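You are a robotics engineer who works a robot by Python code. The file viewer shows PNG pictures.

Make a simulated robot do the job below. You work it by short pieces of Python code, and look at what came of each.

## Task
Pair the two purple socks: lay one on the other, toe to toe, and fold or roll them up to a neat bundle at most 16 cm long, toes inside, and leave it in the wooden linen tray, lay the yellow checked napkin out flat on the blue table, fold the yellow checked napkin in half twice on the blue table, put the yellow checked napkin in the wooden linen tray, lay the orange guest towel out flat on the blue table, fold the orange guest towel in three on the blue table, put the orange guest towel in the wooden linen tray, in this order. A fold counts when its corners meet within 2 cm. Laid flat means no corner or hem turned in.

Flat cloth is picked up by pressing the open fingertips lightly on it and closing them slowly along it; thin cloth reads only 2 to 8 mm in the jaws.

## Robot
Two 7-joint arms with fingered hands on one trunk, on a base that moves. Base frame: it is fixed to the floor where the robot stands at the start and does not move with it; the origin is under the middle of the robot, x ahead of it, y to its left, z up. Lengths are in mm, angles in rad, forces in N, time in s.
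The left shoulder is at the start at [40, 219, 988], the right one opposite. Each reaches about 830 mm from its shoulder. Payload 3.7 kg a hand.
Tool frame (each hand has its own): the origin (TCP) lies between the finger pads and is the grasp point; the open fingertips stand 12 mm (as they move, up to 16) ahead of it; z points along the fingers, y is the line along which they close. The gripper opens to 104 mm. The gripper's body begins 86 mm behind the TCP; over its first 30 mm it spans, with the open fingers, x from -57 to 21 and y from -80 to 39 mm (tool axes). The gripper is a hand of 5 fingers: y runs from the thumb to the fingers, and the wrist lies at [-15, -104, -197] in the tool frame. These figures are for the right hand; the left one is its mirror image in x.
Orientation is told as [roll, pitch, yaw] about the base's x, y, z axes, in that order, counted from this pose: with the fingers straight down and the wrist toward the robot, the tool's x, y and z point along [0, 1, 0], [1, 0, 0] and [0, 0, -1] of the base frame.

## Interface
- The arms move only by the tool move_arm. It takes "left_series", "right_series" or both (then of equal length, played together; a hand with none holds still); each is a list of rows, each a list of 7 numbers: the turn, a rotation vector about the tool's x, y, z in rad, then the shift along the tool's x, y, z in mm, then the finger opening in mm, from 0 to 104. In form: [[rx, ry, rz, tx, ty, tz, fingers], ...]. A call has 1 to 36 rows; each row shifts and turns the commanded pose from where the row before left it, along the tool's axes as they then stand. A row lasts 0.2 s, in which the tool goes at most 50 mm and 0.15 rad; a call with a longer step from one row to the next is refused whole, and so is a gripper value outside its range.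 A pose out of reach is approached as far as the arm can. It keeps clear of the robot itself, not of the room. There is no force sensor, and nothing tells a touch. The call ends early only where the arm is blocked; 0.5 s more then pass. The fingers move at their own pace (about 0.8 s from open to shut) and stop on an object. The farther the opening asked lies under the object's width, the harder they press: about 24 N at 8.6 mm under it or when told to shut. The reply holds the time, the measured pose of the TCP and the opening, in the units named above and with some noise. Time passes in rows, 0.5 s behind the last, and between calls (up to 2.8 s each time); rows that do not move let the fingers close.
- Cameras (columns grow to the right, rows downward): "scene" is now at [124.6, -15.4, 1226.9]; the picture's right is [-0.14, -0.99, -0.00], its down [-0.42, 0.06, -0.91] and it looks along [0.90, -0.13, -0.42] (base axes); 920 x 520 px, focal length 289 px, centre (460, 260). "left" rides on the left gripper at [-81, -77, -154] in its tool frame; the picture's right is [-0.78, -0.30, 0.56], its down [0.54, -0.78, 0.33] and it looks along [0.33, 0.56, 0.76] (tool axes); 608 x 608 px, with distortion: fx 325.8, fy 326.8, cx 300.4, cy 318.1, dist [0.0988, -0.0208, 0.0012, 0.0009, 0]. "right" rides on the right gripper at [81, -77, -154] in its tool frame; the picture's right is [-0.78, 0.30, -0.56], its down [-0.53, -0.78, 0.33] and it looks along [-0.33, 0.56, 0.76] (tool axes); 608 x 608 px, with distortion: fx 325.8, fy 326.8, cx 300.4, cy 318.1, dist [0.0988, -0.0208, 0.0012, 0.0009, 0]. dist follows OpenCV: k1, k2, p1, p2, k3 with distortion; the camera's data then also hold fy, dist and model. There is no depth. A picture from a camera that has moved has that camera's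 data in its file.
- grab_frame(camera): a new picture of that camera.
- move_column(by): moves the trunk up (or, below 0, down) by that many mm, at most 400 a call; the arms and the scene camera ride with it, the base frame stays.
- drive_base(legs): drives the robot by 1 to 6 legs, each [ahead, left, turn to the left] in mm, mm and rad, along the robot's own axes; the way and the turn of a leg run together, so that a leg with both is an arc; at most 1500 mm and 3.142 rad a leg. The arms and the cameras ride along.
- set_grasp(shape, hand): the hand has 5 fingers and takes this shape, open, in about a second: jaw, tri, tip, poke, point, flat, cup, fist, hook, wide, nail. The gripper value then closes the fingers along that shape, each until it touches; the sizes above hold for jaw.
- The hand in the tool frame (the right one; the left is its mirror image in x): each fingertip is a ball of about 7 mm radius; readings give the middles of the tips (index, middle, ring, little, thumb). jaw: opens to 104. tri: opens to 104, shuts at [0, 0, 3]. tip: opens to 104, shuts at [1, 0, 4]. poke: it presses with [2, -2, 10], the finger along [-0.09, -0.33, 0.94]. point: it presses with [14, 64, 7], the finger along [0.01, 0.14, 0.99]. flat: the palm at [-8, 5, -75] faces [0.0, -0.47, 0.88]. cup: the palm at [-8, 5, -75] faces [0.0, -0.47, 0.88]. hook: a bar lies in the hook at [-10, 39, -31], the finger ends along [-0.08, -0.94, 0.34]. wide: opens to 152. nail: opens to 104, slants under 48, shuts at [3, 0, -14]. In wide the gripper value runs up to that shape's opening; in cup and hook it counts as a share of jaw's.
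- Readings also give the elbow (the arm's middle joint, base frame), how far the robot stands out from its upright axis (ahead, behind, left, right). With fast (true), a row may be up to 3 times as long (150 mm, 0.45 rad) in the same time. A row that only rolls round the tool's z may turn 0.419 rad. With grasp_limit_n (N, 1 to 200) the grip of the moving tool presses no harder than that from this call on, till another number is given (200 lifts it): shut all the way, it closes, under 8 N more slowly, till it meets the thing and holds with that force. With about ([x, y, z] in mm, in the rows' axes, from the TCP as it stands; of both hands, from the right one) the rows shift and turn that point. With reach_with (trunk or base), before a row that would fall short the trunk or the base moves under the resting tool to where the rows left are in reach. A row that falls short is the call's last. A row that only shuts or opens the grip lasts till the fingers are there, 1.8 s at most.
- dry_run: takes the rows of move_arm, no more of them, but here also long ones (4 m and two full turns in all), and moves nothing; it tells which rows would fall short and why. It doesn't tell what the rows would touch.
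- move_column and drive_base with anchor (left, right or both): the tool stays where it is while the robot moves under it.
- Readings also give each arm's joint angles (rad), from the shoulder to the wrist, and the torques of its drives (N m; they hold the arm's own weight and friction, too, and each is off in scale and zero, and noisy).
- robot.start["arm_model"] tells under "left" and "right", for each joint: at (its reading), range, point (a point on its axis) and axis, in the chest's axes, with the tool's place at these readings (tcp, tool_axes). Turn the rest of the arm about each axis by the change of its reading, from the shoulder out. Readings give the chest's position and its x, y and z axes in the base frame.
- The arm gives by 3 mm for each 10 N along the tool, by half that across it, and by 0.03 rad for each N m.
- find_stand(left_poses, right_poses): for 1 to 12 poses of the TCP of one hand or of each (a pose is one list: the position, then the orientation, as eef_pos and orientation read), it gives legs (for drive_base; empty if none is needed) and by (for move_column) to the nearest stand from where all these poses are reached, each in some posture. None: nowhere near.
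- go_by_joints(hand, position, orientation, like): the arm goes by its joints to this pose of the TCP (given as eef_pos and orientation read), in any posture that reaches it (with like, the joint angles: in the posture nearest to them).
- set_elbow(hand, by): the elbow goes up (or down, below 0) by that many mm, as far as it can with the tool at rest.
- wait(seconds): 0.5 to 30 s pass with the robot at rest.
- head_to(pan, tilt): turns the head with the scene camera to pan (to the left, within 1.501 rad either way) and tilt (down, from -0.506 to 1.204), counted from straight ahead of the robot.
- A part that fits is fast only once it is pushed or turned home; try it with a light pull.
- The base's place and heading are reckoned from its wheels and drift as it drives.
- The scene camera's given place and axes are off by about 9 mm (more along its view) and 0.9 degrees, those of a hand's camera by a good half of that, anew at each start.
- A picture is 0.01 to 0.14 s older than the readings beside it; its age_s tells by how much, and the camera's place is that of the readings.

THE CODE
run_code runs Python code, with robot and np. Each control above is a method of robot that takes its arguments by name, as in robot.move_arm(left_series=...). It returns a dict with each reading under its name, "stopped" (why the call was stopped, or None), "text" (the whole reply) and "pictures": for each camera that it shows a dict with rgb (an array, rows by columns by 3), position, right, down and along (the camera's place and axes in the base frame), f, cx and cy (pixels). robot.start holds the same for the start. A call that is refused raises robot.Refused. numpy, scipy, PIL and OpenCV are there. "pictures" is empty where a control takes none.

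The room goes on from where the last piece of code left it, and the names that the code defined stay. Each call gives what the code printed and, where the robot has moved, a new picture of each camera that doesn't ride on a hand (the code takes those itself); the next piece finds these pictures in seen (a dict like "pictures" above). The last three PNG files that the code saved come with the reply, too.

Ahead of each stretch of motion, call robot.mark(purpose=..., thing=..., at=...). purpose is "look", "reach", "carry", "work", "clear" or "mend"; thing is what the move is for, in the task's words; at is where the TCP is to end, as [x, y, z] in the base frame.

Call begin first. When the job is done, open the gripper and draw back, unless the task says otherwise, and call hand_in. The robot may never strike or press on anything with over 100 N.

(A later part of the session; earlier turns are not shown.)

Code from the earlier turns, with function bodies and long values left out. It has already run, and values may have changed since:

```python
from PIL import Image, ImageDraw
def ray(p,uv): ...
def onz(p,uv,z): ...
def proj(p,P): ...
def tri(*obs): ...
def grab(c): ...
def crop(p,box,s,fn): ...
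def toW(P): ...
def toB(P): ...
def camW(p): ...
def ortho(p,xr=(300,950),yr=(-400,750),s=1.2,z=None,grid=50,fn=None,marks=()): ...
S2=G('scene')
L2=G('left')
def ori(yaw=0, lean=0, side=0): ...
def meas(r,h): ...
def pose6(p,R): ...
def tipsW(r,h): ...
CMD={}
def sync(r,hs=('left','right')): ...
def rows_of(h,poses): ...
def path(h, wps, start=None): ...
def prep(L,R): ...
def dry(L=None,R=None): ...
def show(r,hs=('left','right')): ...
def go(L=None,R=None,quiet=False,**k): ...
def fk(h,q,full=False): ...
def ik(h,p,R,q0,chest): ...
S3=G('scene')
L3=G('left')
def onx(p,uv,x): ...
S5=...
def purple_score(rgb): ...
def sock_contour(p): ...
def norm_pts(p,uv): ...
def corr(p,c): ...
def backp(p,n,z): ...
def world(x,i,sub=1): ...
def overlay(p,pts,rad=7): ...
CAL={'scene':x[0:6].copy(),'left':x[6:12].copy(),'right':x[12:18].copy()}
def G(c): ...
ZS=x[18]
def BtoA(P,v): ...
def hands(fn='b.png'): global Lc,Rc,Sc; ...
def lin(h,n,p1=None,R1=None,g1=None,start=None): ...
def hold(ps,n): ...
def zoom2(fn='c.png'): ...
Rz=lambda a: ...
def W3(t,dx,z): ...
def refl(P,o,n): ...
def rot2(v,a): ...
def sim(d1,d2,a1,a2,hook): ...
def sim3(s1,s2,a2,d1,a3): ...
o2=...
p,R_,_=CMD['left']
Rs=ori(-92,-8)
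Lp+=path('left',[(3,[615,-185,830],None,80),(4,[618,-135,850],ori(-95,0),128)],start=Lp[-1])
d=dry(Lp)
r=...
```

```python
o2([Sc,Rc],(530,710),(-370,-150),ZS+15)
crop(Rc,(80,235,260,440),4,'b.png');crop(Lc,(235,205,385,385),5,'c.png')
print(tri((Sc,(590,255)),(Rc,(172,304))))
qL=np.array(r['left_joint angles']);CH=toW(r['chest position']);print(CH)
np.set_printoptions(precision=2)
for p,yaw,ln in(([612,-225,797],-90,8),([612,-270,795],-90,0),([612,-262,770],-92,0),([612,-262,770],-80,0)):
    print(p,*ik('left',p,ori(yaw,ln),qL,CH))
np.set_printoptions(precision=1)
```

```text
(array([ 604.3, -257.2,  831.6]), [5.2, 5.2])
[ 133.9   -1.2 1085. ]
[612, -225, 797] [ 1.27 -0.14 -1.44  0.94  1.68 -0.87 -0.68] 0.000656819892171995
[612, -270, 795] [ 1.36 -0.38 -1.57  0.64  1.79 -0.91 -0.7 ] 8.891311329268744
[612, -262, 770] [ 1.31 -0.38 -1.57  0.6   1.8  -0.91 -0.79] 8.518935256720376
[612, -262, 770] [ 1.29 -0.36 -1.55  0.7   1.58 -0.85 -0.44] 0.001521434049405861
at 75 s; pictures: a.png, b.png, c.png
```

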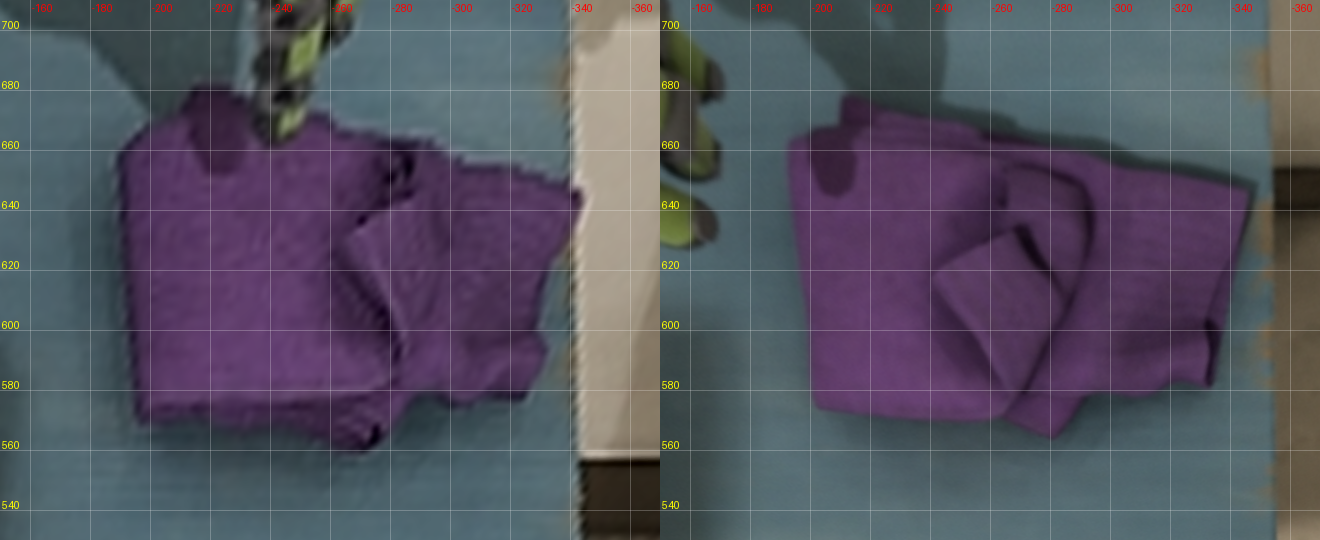

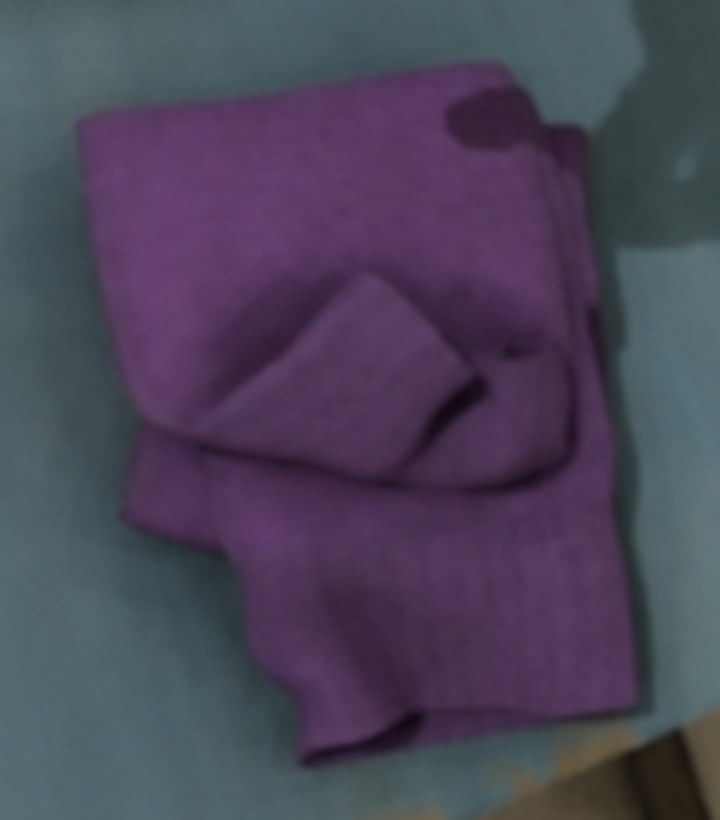

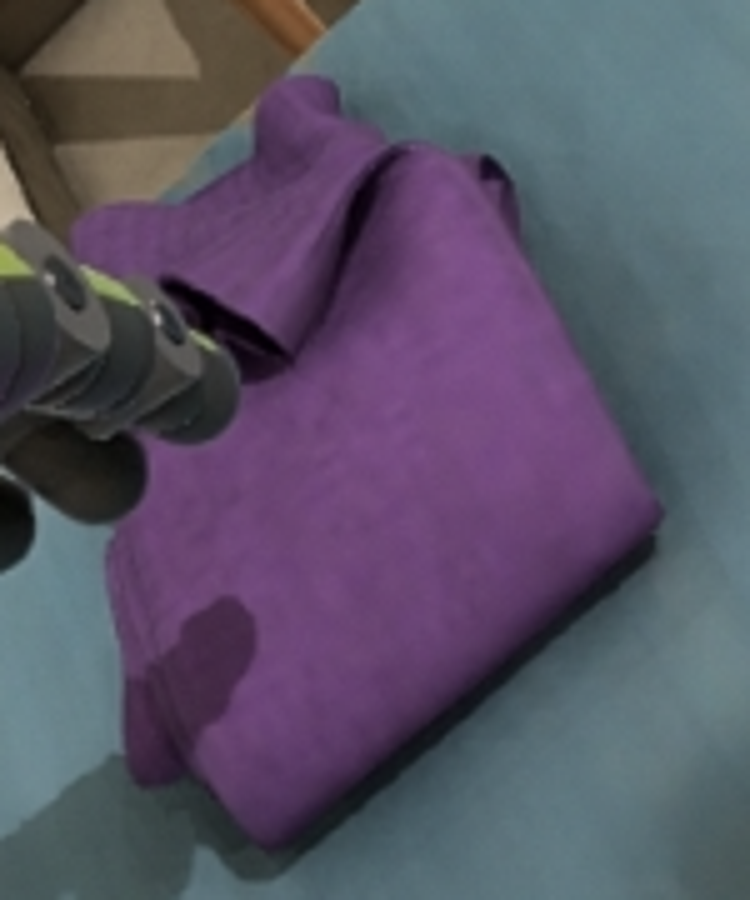

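```python
print(tri((Lc,(293.4,277)),(Rc,(171.3,302.5))))
def pinpose(th,yaw,g,zf):
    span=14+g;ln=np.degrees(np.arcsin((zf-th[2]+1.5)/span));R_=ori(yaw,ln)
    return np.array(th)-R_@[0,-span/2,2],R_,g
th=np.array([606,-209,790.])
sw=[pinpose(th,-84,g,zf) for g,zf in [(18,803),(24,803),(31,802.5),(38,802),(46,801),(54,799),(62,797),(70,794),(78,791),(86,788),(94,786)]]
Lp=path('left',[(6,sw[0][0]+[0,0,25],sw[0][1],18),(3,sw[0][0],None,18)])+sw[1:]
Lp=hold(Lp,1)
Lp+=path('left',[(4,Lp[-1][0]+[0,8,50],ori(-82,0),128)],start=Lp[-1])
Rp=path('right',[(6,[610,-470,920],ori(45),60)])
d=dry(Lp,Rp)
if 'short' not in d['text']:
    robot.mark(purpose="mend",thing="curled outer cuff of the sock bundle",at=list(toB(sw[-1][0])))
    r=go(Lp,Rp)
    hands()
    o2([Lc,Rc],(530,710),(-370,-150),ZS+15)
```

```text
(array([ 608.1, -248.6,  801.2]), [1.7, 1.7])
left_series 24 max step 20.6 max turn 0.085
right_series 24 max step 27.8 max turn 0.000
every row is in reach
left fingertips at the last pose, as now bent (base frame): [[677.0, -1004.0, 844.0], [694.0, -1007.0, 843.0], [710.0, -1012.0, 848.0], [726.0, -1009.0, 867.0], [712.0, -866.0, 845.0]]
right fingertips at the last pose, as now bent (base frame): [[656.0, -1117.0, 916.0], [663.0, -1132.0, 916.0], [671.0, -1147.0, 920.0], [679.0, -1160.0, 932.0], [591.0, -1155.0, 917.0]]
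t 80.2
left at [ 611.8 -255.1  840.6] err [ 0.2 -0.4 -0.1] rot err(mrad) [ 2.   0.3 -7.8] w 126.7 cmd 128.0 tipz [845.  843.7 847.3 868.1 844.5]
    q [1.433, -0.297, -1.504, 0.838, 1.627, -0.949, -0.382] tau [14.87, -1.07, 5.58, 1.12, 0.12, 0.6, -0.01]
right at [ 610.2 -471.1  920.8] err [ 0.2 -1.1  0.8] rot err(mrad) [5.7 1.4 0.6] w 59.5 cmd 60.0 tipz [917.  916.8 920.6 932.7 917.5]
    q [1.155, 1.34, -0.923, 1.349, 1.895, -1.339, -0.824] tau [8.33, 5.41, 7.68, 0.61, 0.45, 0.38, 0.11]
at 80 s; pictures: scene, b.png, a.png
```

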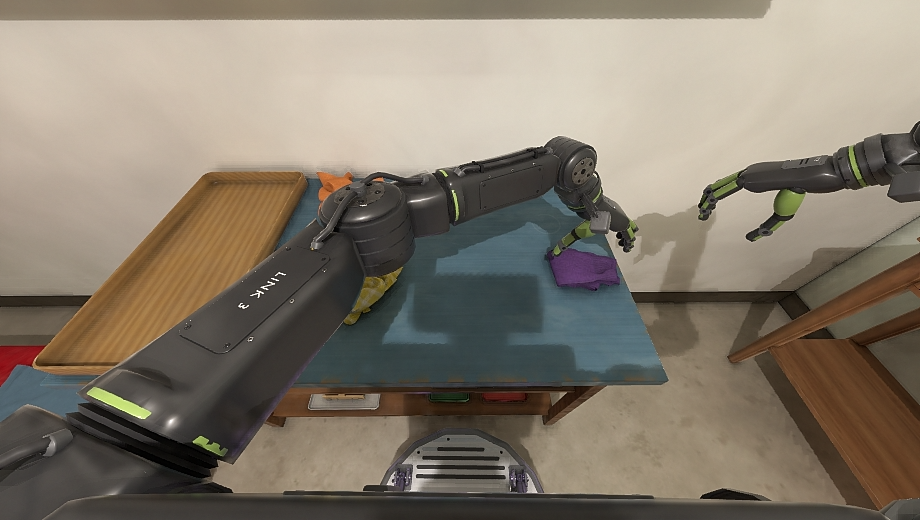

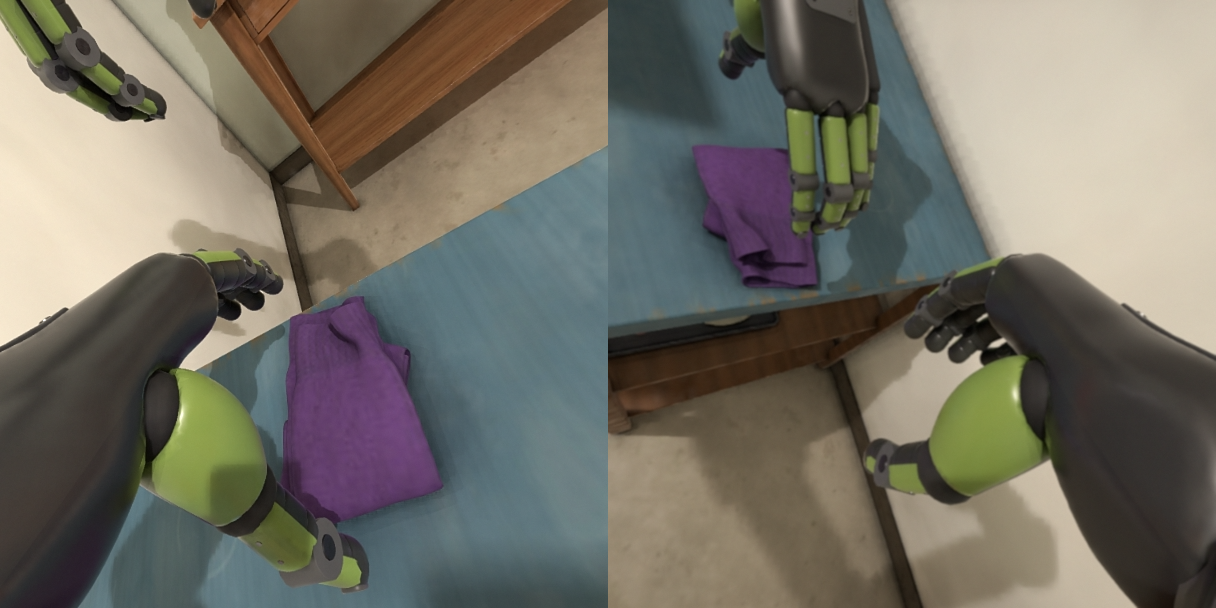

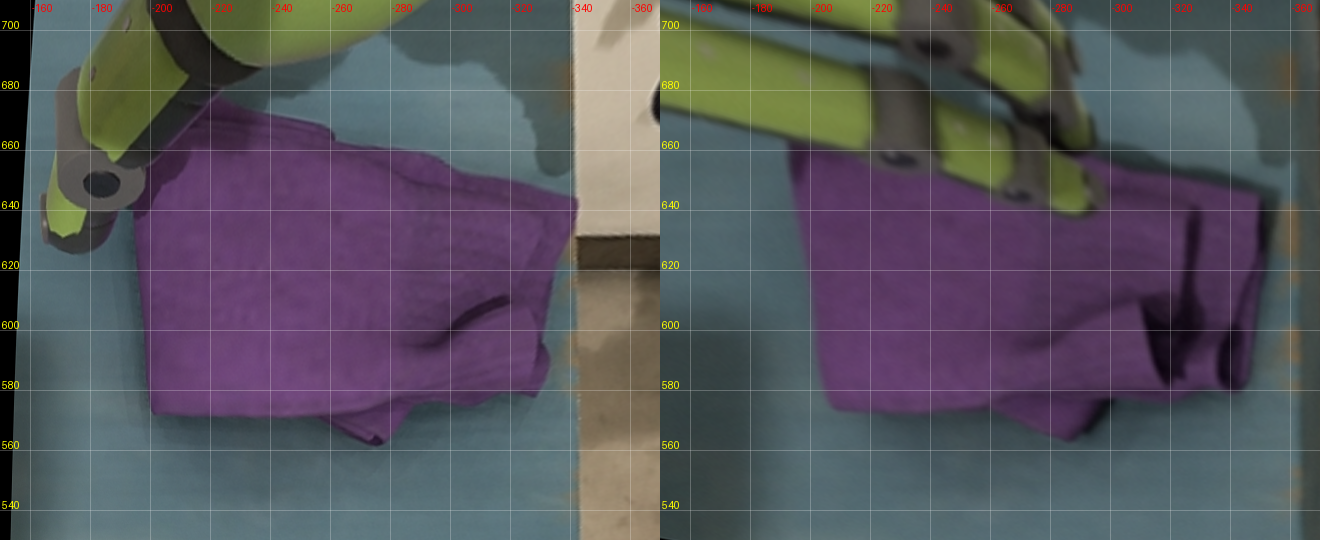

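```python
Rb=ori(-86,2)
gb=np.array([609,-254,766.5])
Lp=path('left',[(4,gb+[0,0,20],Rb,128),(3,gb,None,128)])
Lp+=lin('left',3,gb+[0,2,7.3],ori(-86,1.5),104,start=Lp[-1])
Lp+=lin('left',8,gb+[0,12,8],ori(-86,1),40,start=Lp[-1])
Lp+=hold(lin('left',3,None,None,0,start=Lp[-1]),2)
d=dry(Lp)
if 'short' not in d['text']:
    robot.mark(purpose="reach",thing="purple sock bundle",at=list(toB(gb)))
    r=go(Lp,grasp_limit_n=10);print(r['left_fingertips'])
    hands();crop(Lc,(200,280,440,520),4,'a.png');crop(Sc,(520,200,660,320),8,'c.png')
```

```text
left_series 23 max step 16.0 max turn 0.020
every row is in reach
left fingertips at the last pose, as now bent (base frame): [[674.0, -990.0, 779.0], [692.0, -995.0, 778.0], [707.0, -999.0, 783.0], [722.0, -999.0, 802.0], [717.0, -854.0, 778.0]]
t 85.3
left at [ 608.9 -243.1  774.8] err [-0.1 -1.1  0.3] rot err(mrad) [-1.5 -1.1 -5. ] w 10.6 cmd 0.0 tipz [769.6 771.1 773.7 786.7 769.9]
    q [1.281, -0.274, -1.494, 0.801, 1.6, -0.894, -0.564] tau [14.82, -1.67, 3.93, 2.01, 0.01, 0.18, 0.03]
[[-5.6, 7.5, 5.3], [11.6, 7.6, 3.9], [27.9, 4.8, 1.2], [43.6, 8.4, -11.7], [-0.3, -25.7, 4.4]]
at 86 s; pictures: scene, b.png, a.png, c.png
```

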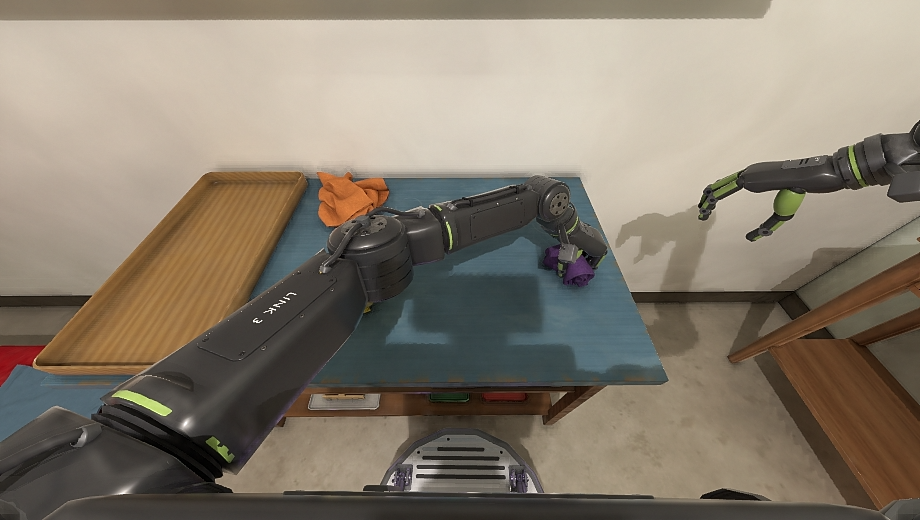

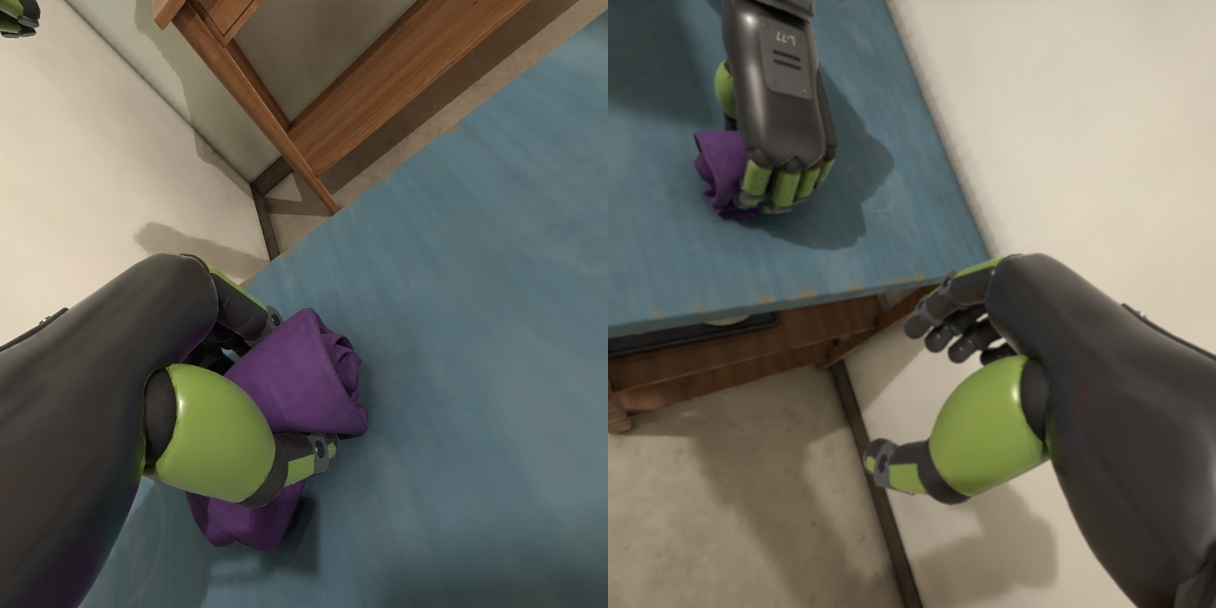

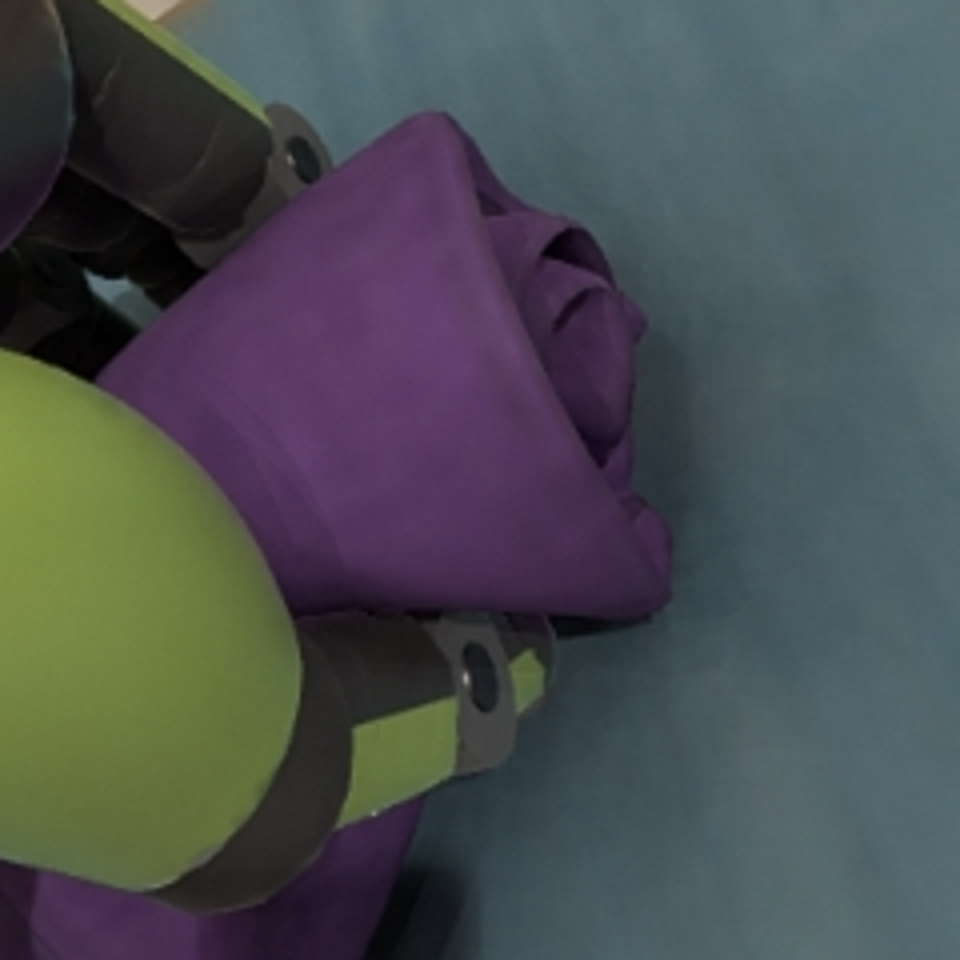

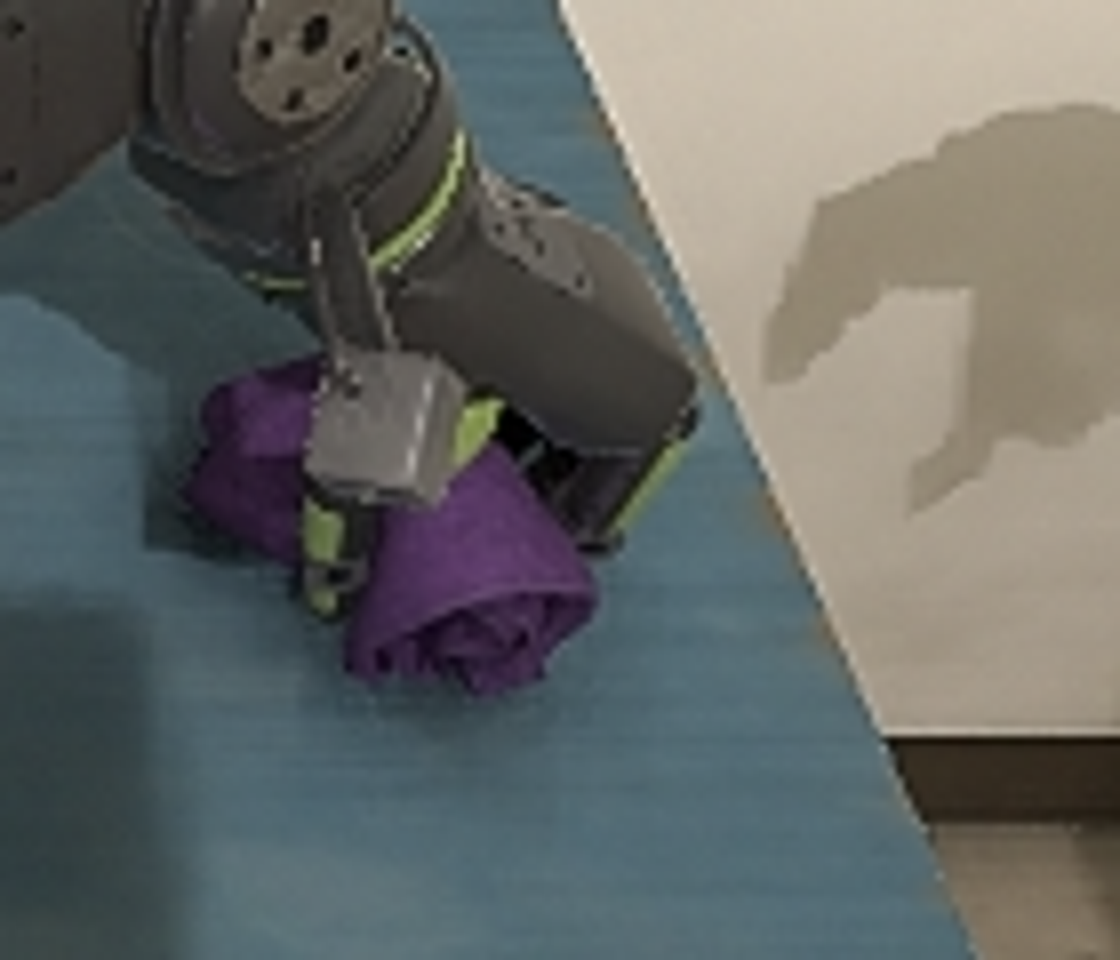

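```python
robot.mark(purpose="carry",thing="purple sock bundle to the wooden linen tray",at=list(toB([495,600,790])))
Lp=path('left',[(4,[607,-232,830],ori(-84,0),0),(8,[580,40,890],ori(-55),0),(8,[540,340,890],ori(-25),0),(7,[500,590,860],ori(0),0)])
Rp=path('right',[(4,None,None,None),(14,[600,-300,900],ori(45),60)])
d=dry(Lp,Rp)
S5c=corr(S5,CAL['scene']);S2c=corr(S2,CAL['scene'])
for z in (790,800,810): print(z,[onz(Sc,uv,z) for uv in [(34,363),(200,365),(305,173),(206,173)]])
print([onz(Sc,uv,761) for uv in [(50,375),(205,374),(307,190)]])
```

```text
left_series 27 max step 44.5 max turn 0.065
right_series 27 max step 17.2 max turn 0.000
every row is in reach
left fingertips at the last pose, as now bent (base frame): [[874.0, -109.0, 853.0], [878.0, -93.0, 853.0], [881.0, -76.0, 857.0], [885.0, -62.0, 870.0], [846.0, -95.0, 855.0]]
right fingertips at the last pose, as now bent (base frame): [[702.0, -953.0, 896.0], [710.0, -968.0, 896.0], [717.0, -984.0, 900.0], [725.0, -996.0, 912.0], [637.0, -991.0, 897.0]]
790 [array([398.2, 729. , 790. ]), array([397.2, 445.1, 790. ]), array([943.5, 454.1, 790. ]), array([940.7, 737.9, 790. ])]
800 [array([394.9, 714.3, 800. ]), array([393.9, 436.2, 800. ]), array([929.1, 445. , 800. ]), array([926.5, 723. , 800. ])]
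810 [array([391.6, 699.6, 810. ]), array([390.7, 427.3, 810. ]), array([914.8, 435.8, 810. ]), array([912.2, 708.1, 810. ])]
[array([387.2, 724.1, 761. ]), array([391.1, 453.3, 761. ]), array([903.6, 446.8, 761. ])]
at 86 s; pictures: scene
```

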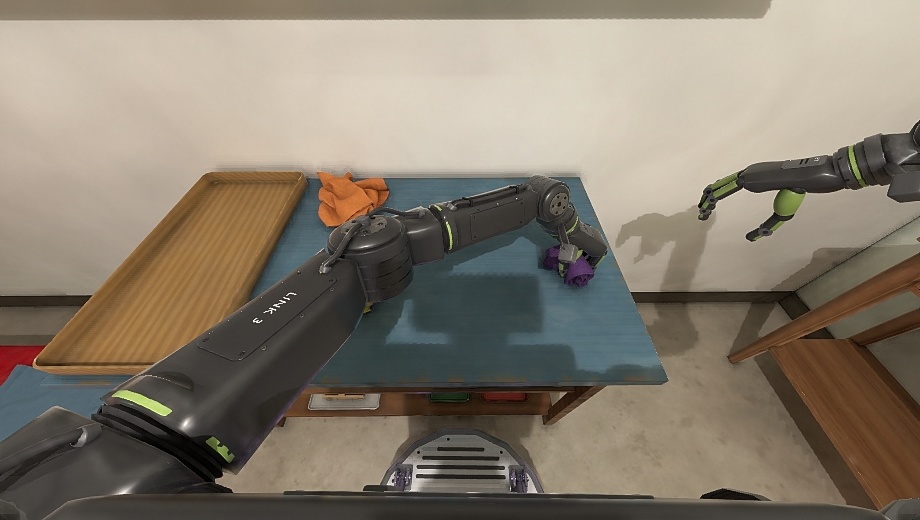

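```python
r=go(path('left',[(3,[608,-236,805],ori(-85,0),0),(4,[603,-150,850],ori(-78,0),0)]));print(r['left_fingertips'])
hands();crop(Sc,(460,180,640,320),7,'c.png')
```

```text
t 88.0
left at [ 602.4 -150.4  850.3] err [-0.6 -0.4  0.3] rot err(mrad) [-0.4 -3.1  0.4] w 6.9 cmd 0.0 tipz [845.4 846.4 849.5 862.2 847.6]
    q [1.449, 0.094, -1.536, 1.37, 1.511, -0.923, -0.113] tau [15.77, -0.11, 7.16, 1.19, 0.03, 0.57, 0.11]
[[-5.0, 7.3, 4.9], [12.3, 5.6, 3.9], [27.3, 3.0, 0.9], [43.1, 1.8, -11.8], [-1.0, -21.6, 2.7]]
at 88 s; pictures: scene, b.png, c.png
```

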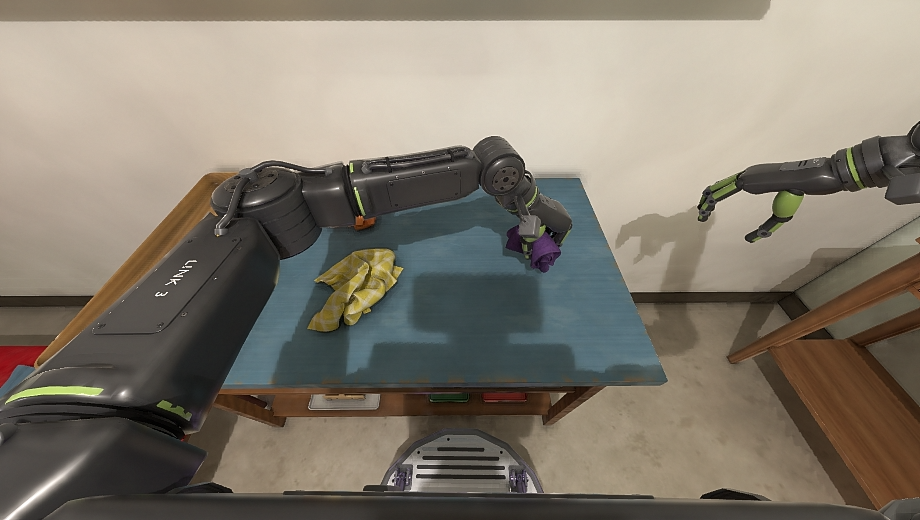

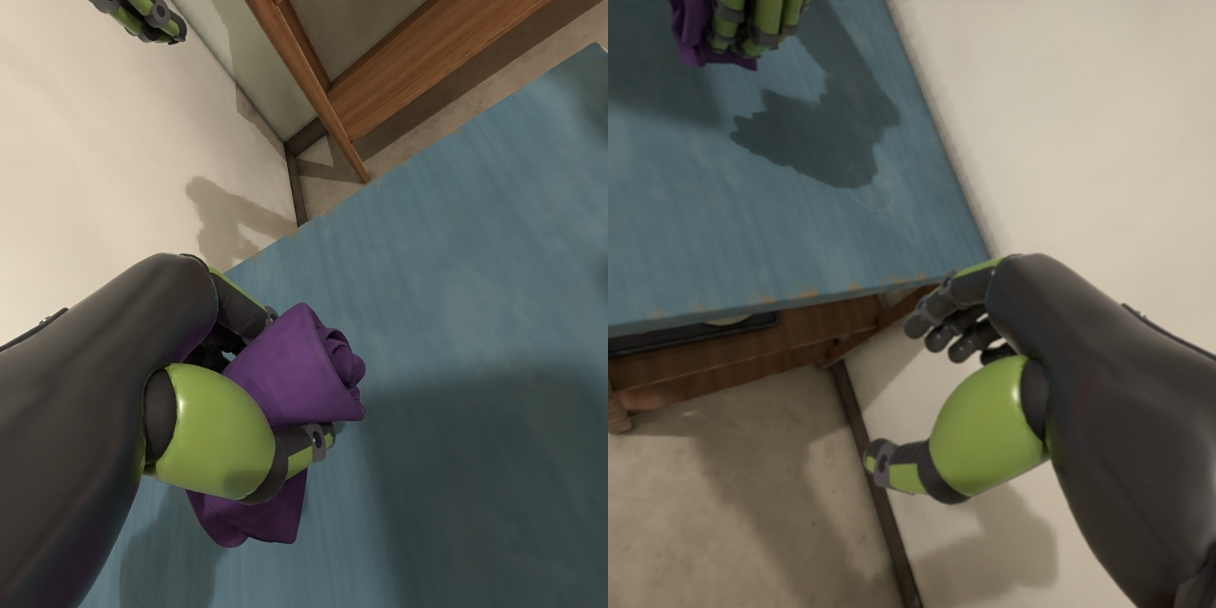

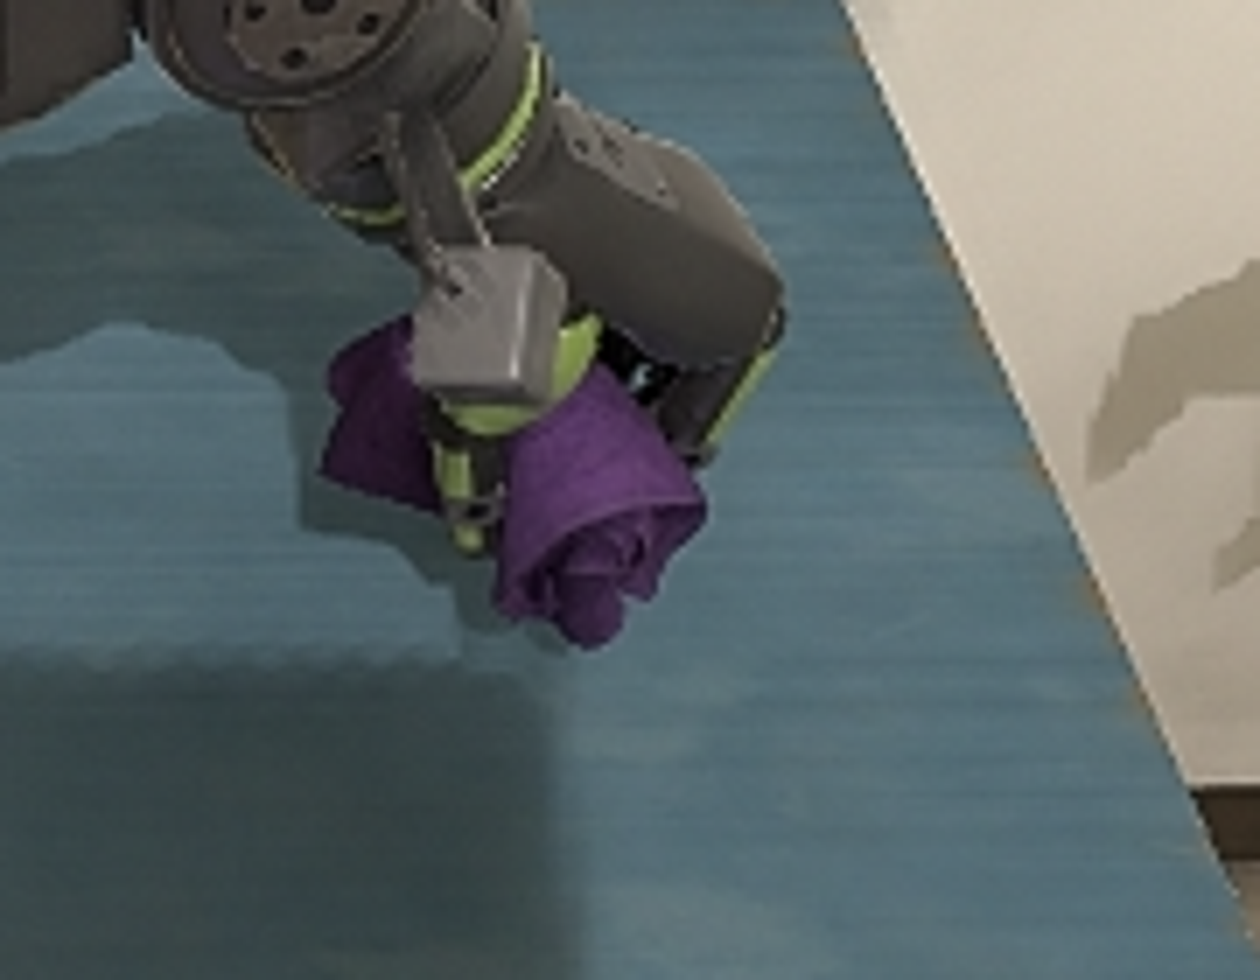

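```python
robot.mark(purpose="carry",thing="purple sock bundle to the wooden linen tray",at=list(toB([495,620,786])))
Lp=path('left',[(6,[580,60,885],ori(-55),0),(7,[540,340,885],ori(-28),0),(7,[500,605,850],ori(-3),0),(4,[495,622,786],ori(0),0)])
Rp=path('right',[(4,None,None,None),(14,[600,-300,900],ori(45),60)])
d=dry(Lp,Rp)
if 'short' not in d['text']:
    r=go(Lp,Rp);print(r['left_fingertips'])
    hands()
```

```text
left_series 24 max step 48.5 max turn 0.067
right_series 24 max step 17.2 max turn 0.000
every row is in reach
left fingertips at the last pose, as now bent (base frame): [[880.0, -77.0, 779.0], [885.0, -60.0, 780.0], [887.0, -44.0, 783.0], [891.0, -30.0, 796.0], [854.0, -64.0, 781.0]]
right fingertips at the last pose, as now bent (base frame): [[702.0, -953.0, 896.0], [710.0, -968.0, 896.0], [717.0, -984.0, 900.0], [725.0, -996.0, 912.0], [637.0, -991.0, 897.0]]
t 94.2
left at [495.8 621.4 782.7] err [ 0.8 -0.6 -3.3] rot err(mrad) [-4. -1. -4.] w 5.3 cmd 0.0 tipz [778.2 777.9 781.7 794.3 779.5]
    q [1.412, 1.742, -1.792, 1.459, 1.976, -0.6, -0.522] tau [3.66, 4.05, 7.1, -0.25, 0.01, 0.55, 0.11]
right at [ 600.5 -300.   900.3] err [ 0.5 -0.   0.3] rot err(mrad) [3.5 0.7 0.6] w 59.5 cmd 60.0 tipz [896.5 896.2 900.1 912.2 897. ]
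    q [1.15, 1.272, -1.026, 1.848, 1.662, -1.114, -0.272] tau [8.66, 4.1, 7.61, -0.03, 0.16, 0.65, 0.07]
[[-5.9, 6.1, 4.5], [12.0, 5.1, 4.8], [27.3, 3.0, 0.9], [43.1, 1.8, -11.8], [2.8, -22.1, 3.2]]
at 95 s; pictures: scene, b.png
```

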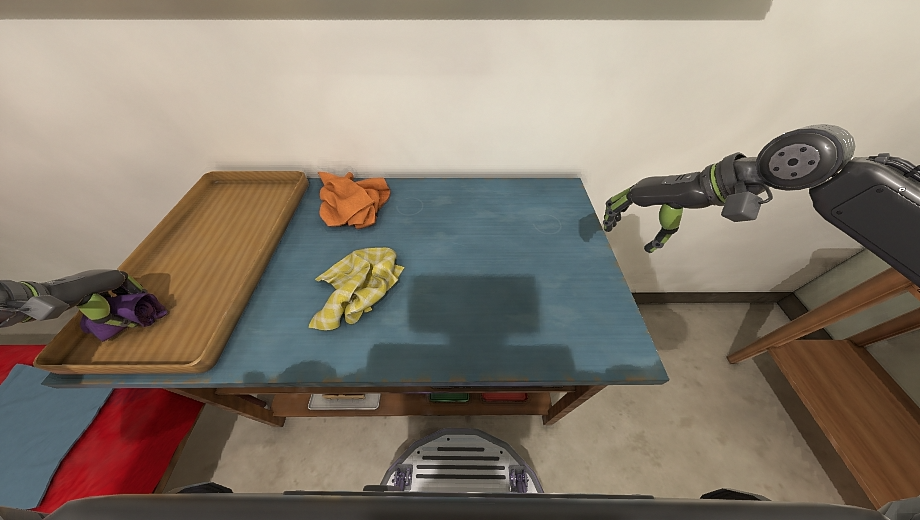

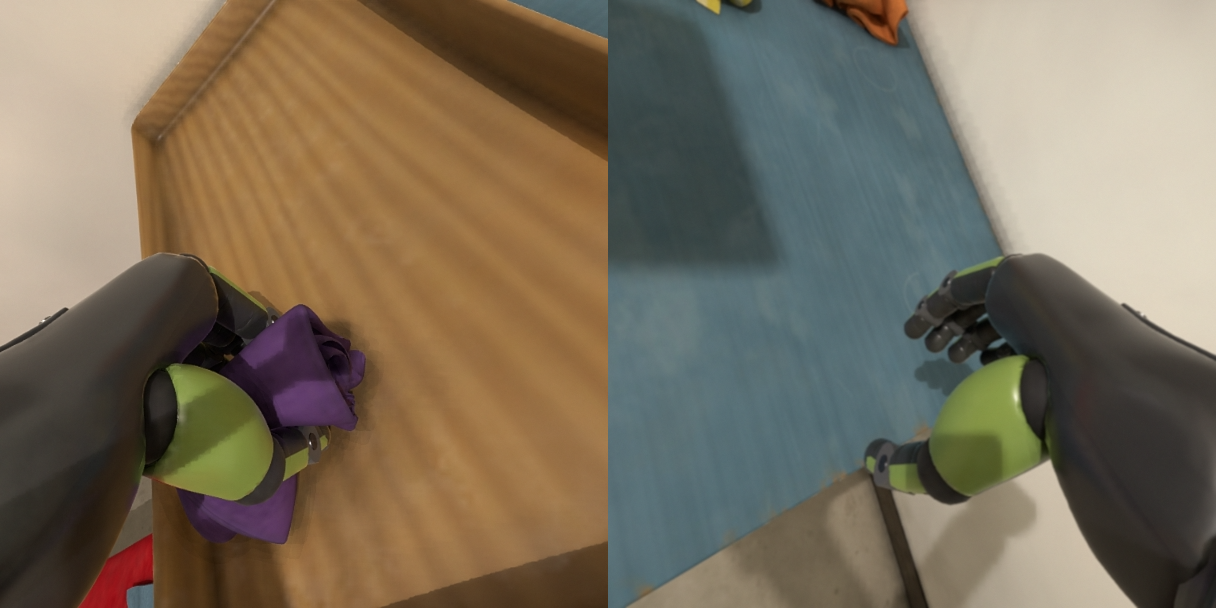

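```python
robot.mark(purpose="clear",thing="purple sock bundle",at=list(toB([505,560,880])))
p0=CMD['left'][0]
Lp=lin('left',1,p0+[0,0,-2],None,10)
Lp+=lin('left',7,p0+[0,0,-1],None,104,start=Lp[-1])
Lp=hold(Lp,1)
Lp+=path('left',[(2,p0+[0,0,25],None,116),(4,[500,600,880],None,116)],start=Lp[-1])
r=go(Lp)
hands();crop(Sc,(60,270,200,360),8,'c.png')
o2([Sc,Lc],(390,600),(520,740),780)
```

```text
t 105.3
left at [501.1 598.8 877. ] err [ 1.1 -1.2 -3. ] rot err(mrad) [-1.  1.  0.] w 115.5 cmd 116.0 tipz [878.2 874.7 879.2 899.  878.5]
    q [1.463, 1.815, -1.52, 1.606, 1.761, -0.888, -0.276] tau [3.59, 2.73, 7.45, 0.1, 0.1, 0.57, 0.11]
at 105 s; pictures: scene, b.png, c.png, a.png
```

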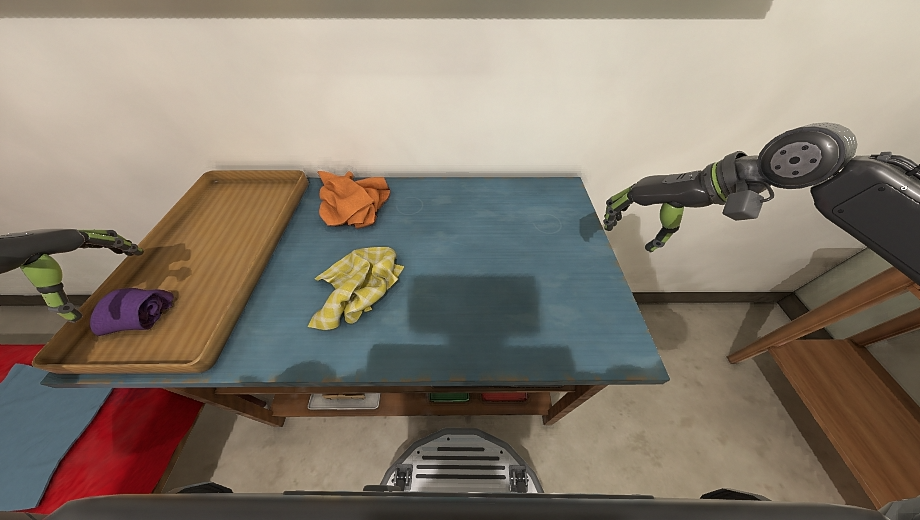

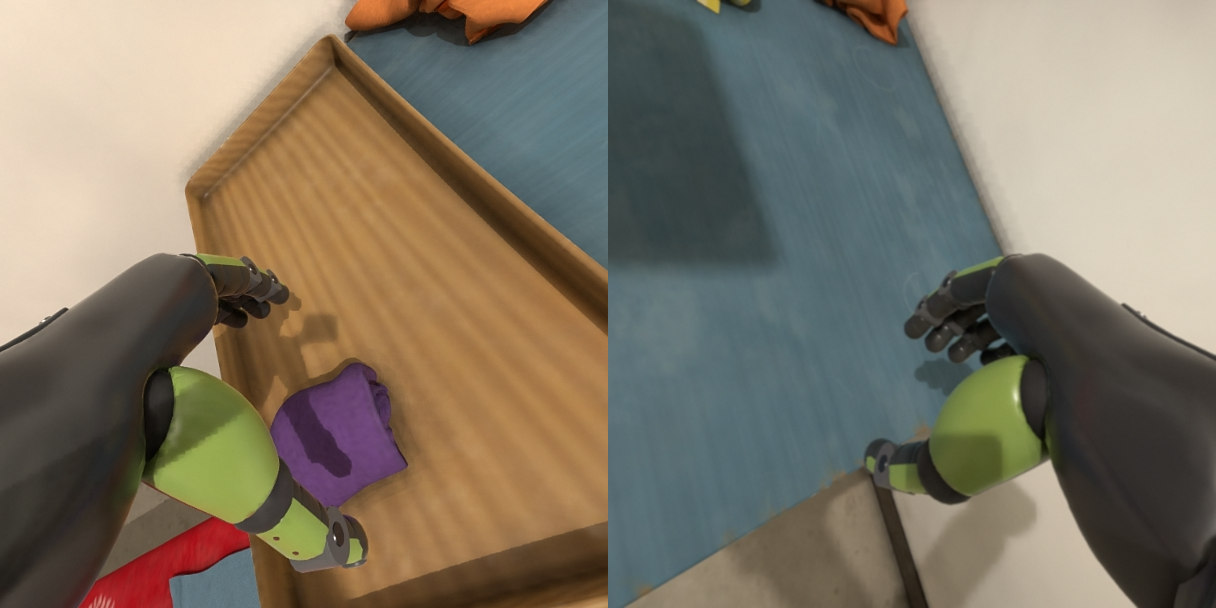

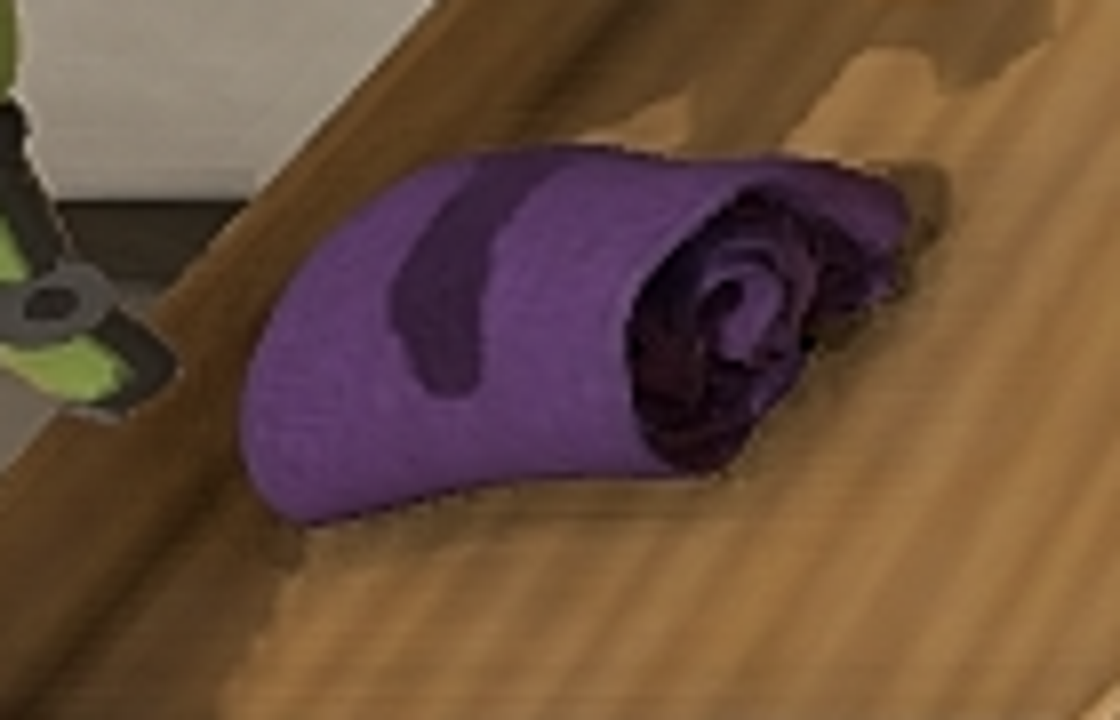

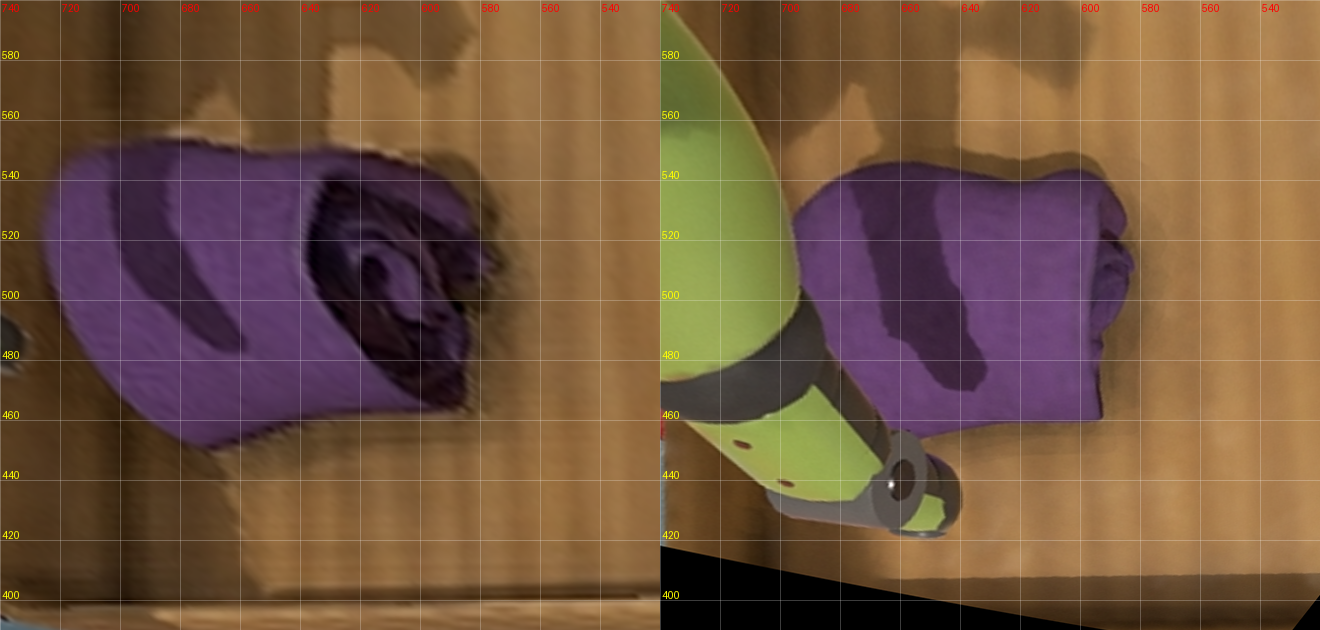

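```python
ZT=761
L3c=corr(L3,CAL['left']);L2c=corr(L2,CAL['left']);S3c=corr(S3,CAL['scene'])
crop(L3c,(310,380,460,590),6,'a.png');crop(Sc,(295,235,420,340),10,'b.png');crop(L2c,(285,315,410,480),7,'c.png')
```

```text
at 105 s; pictures: a.png, b.png, c.png
```

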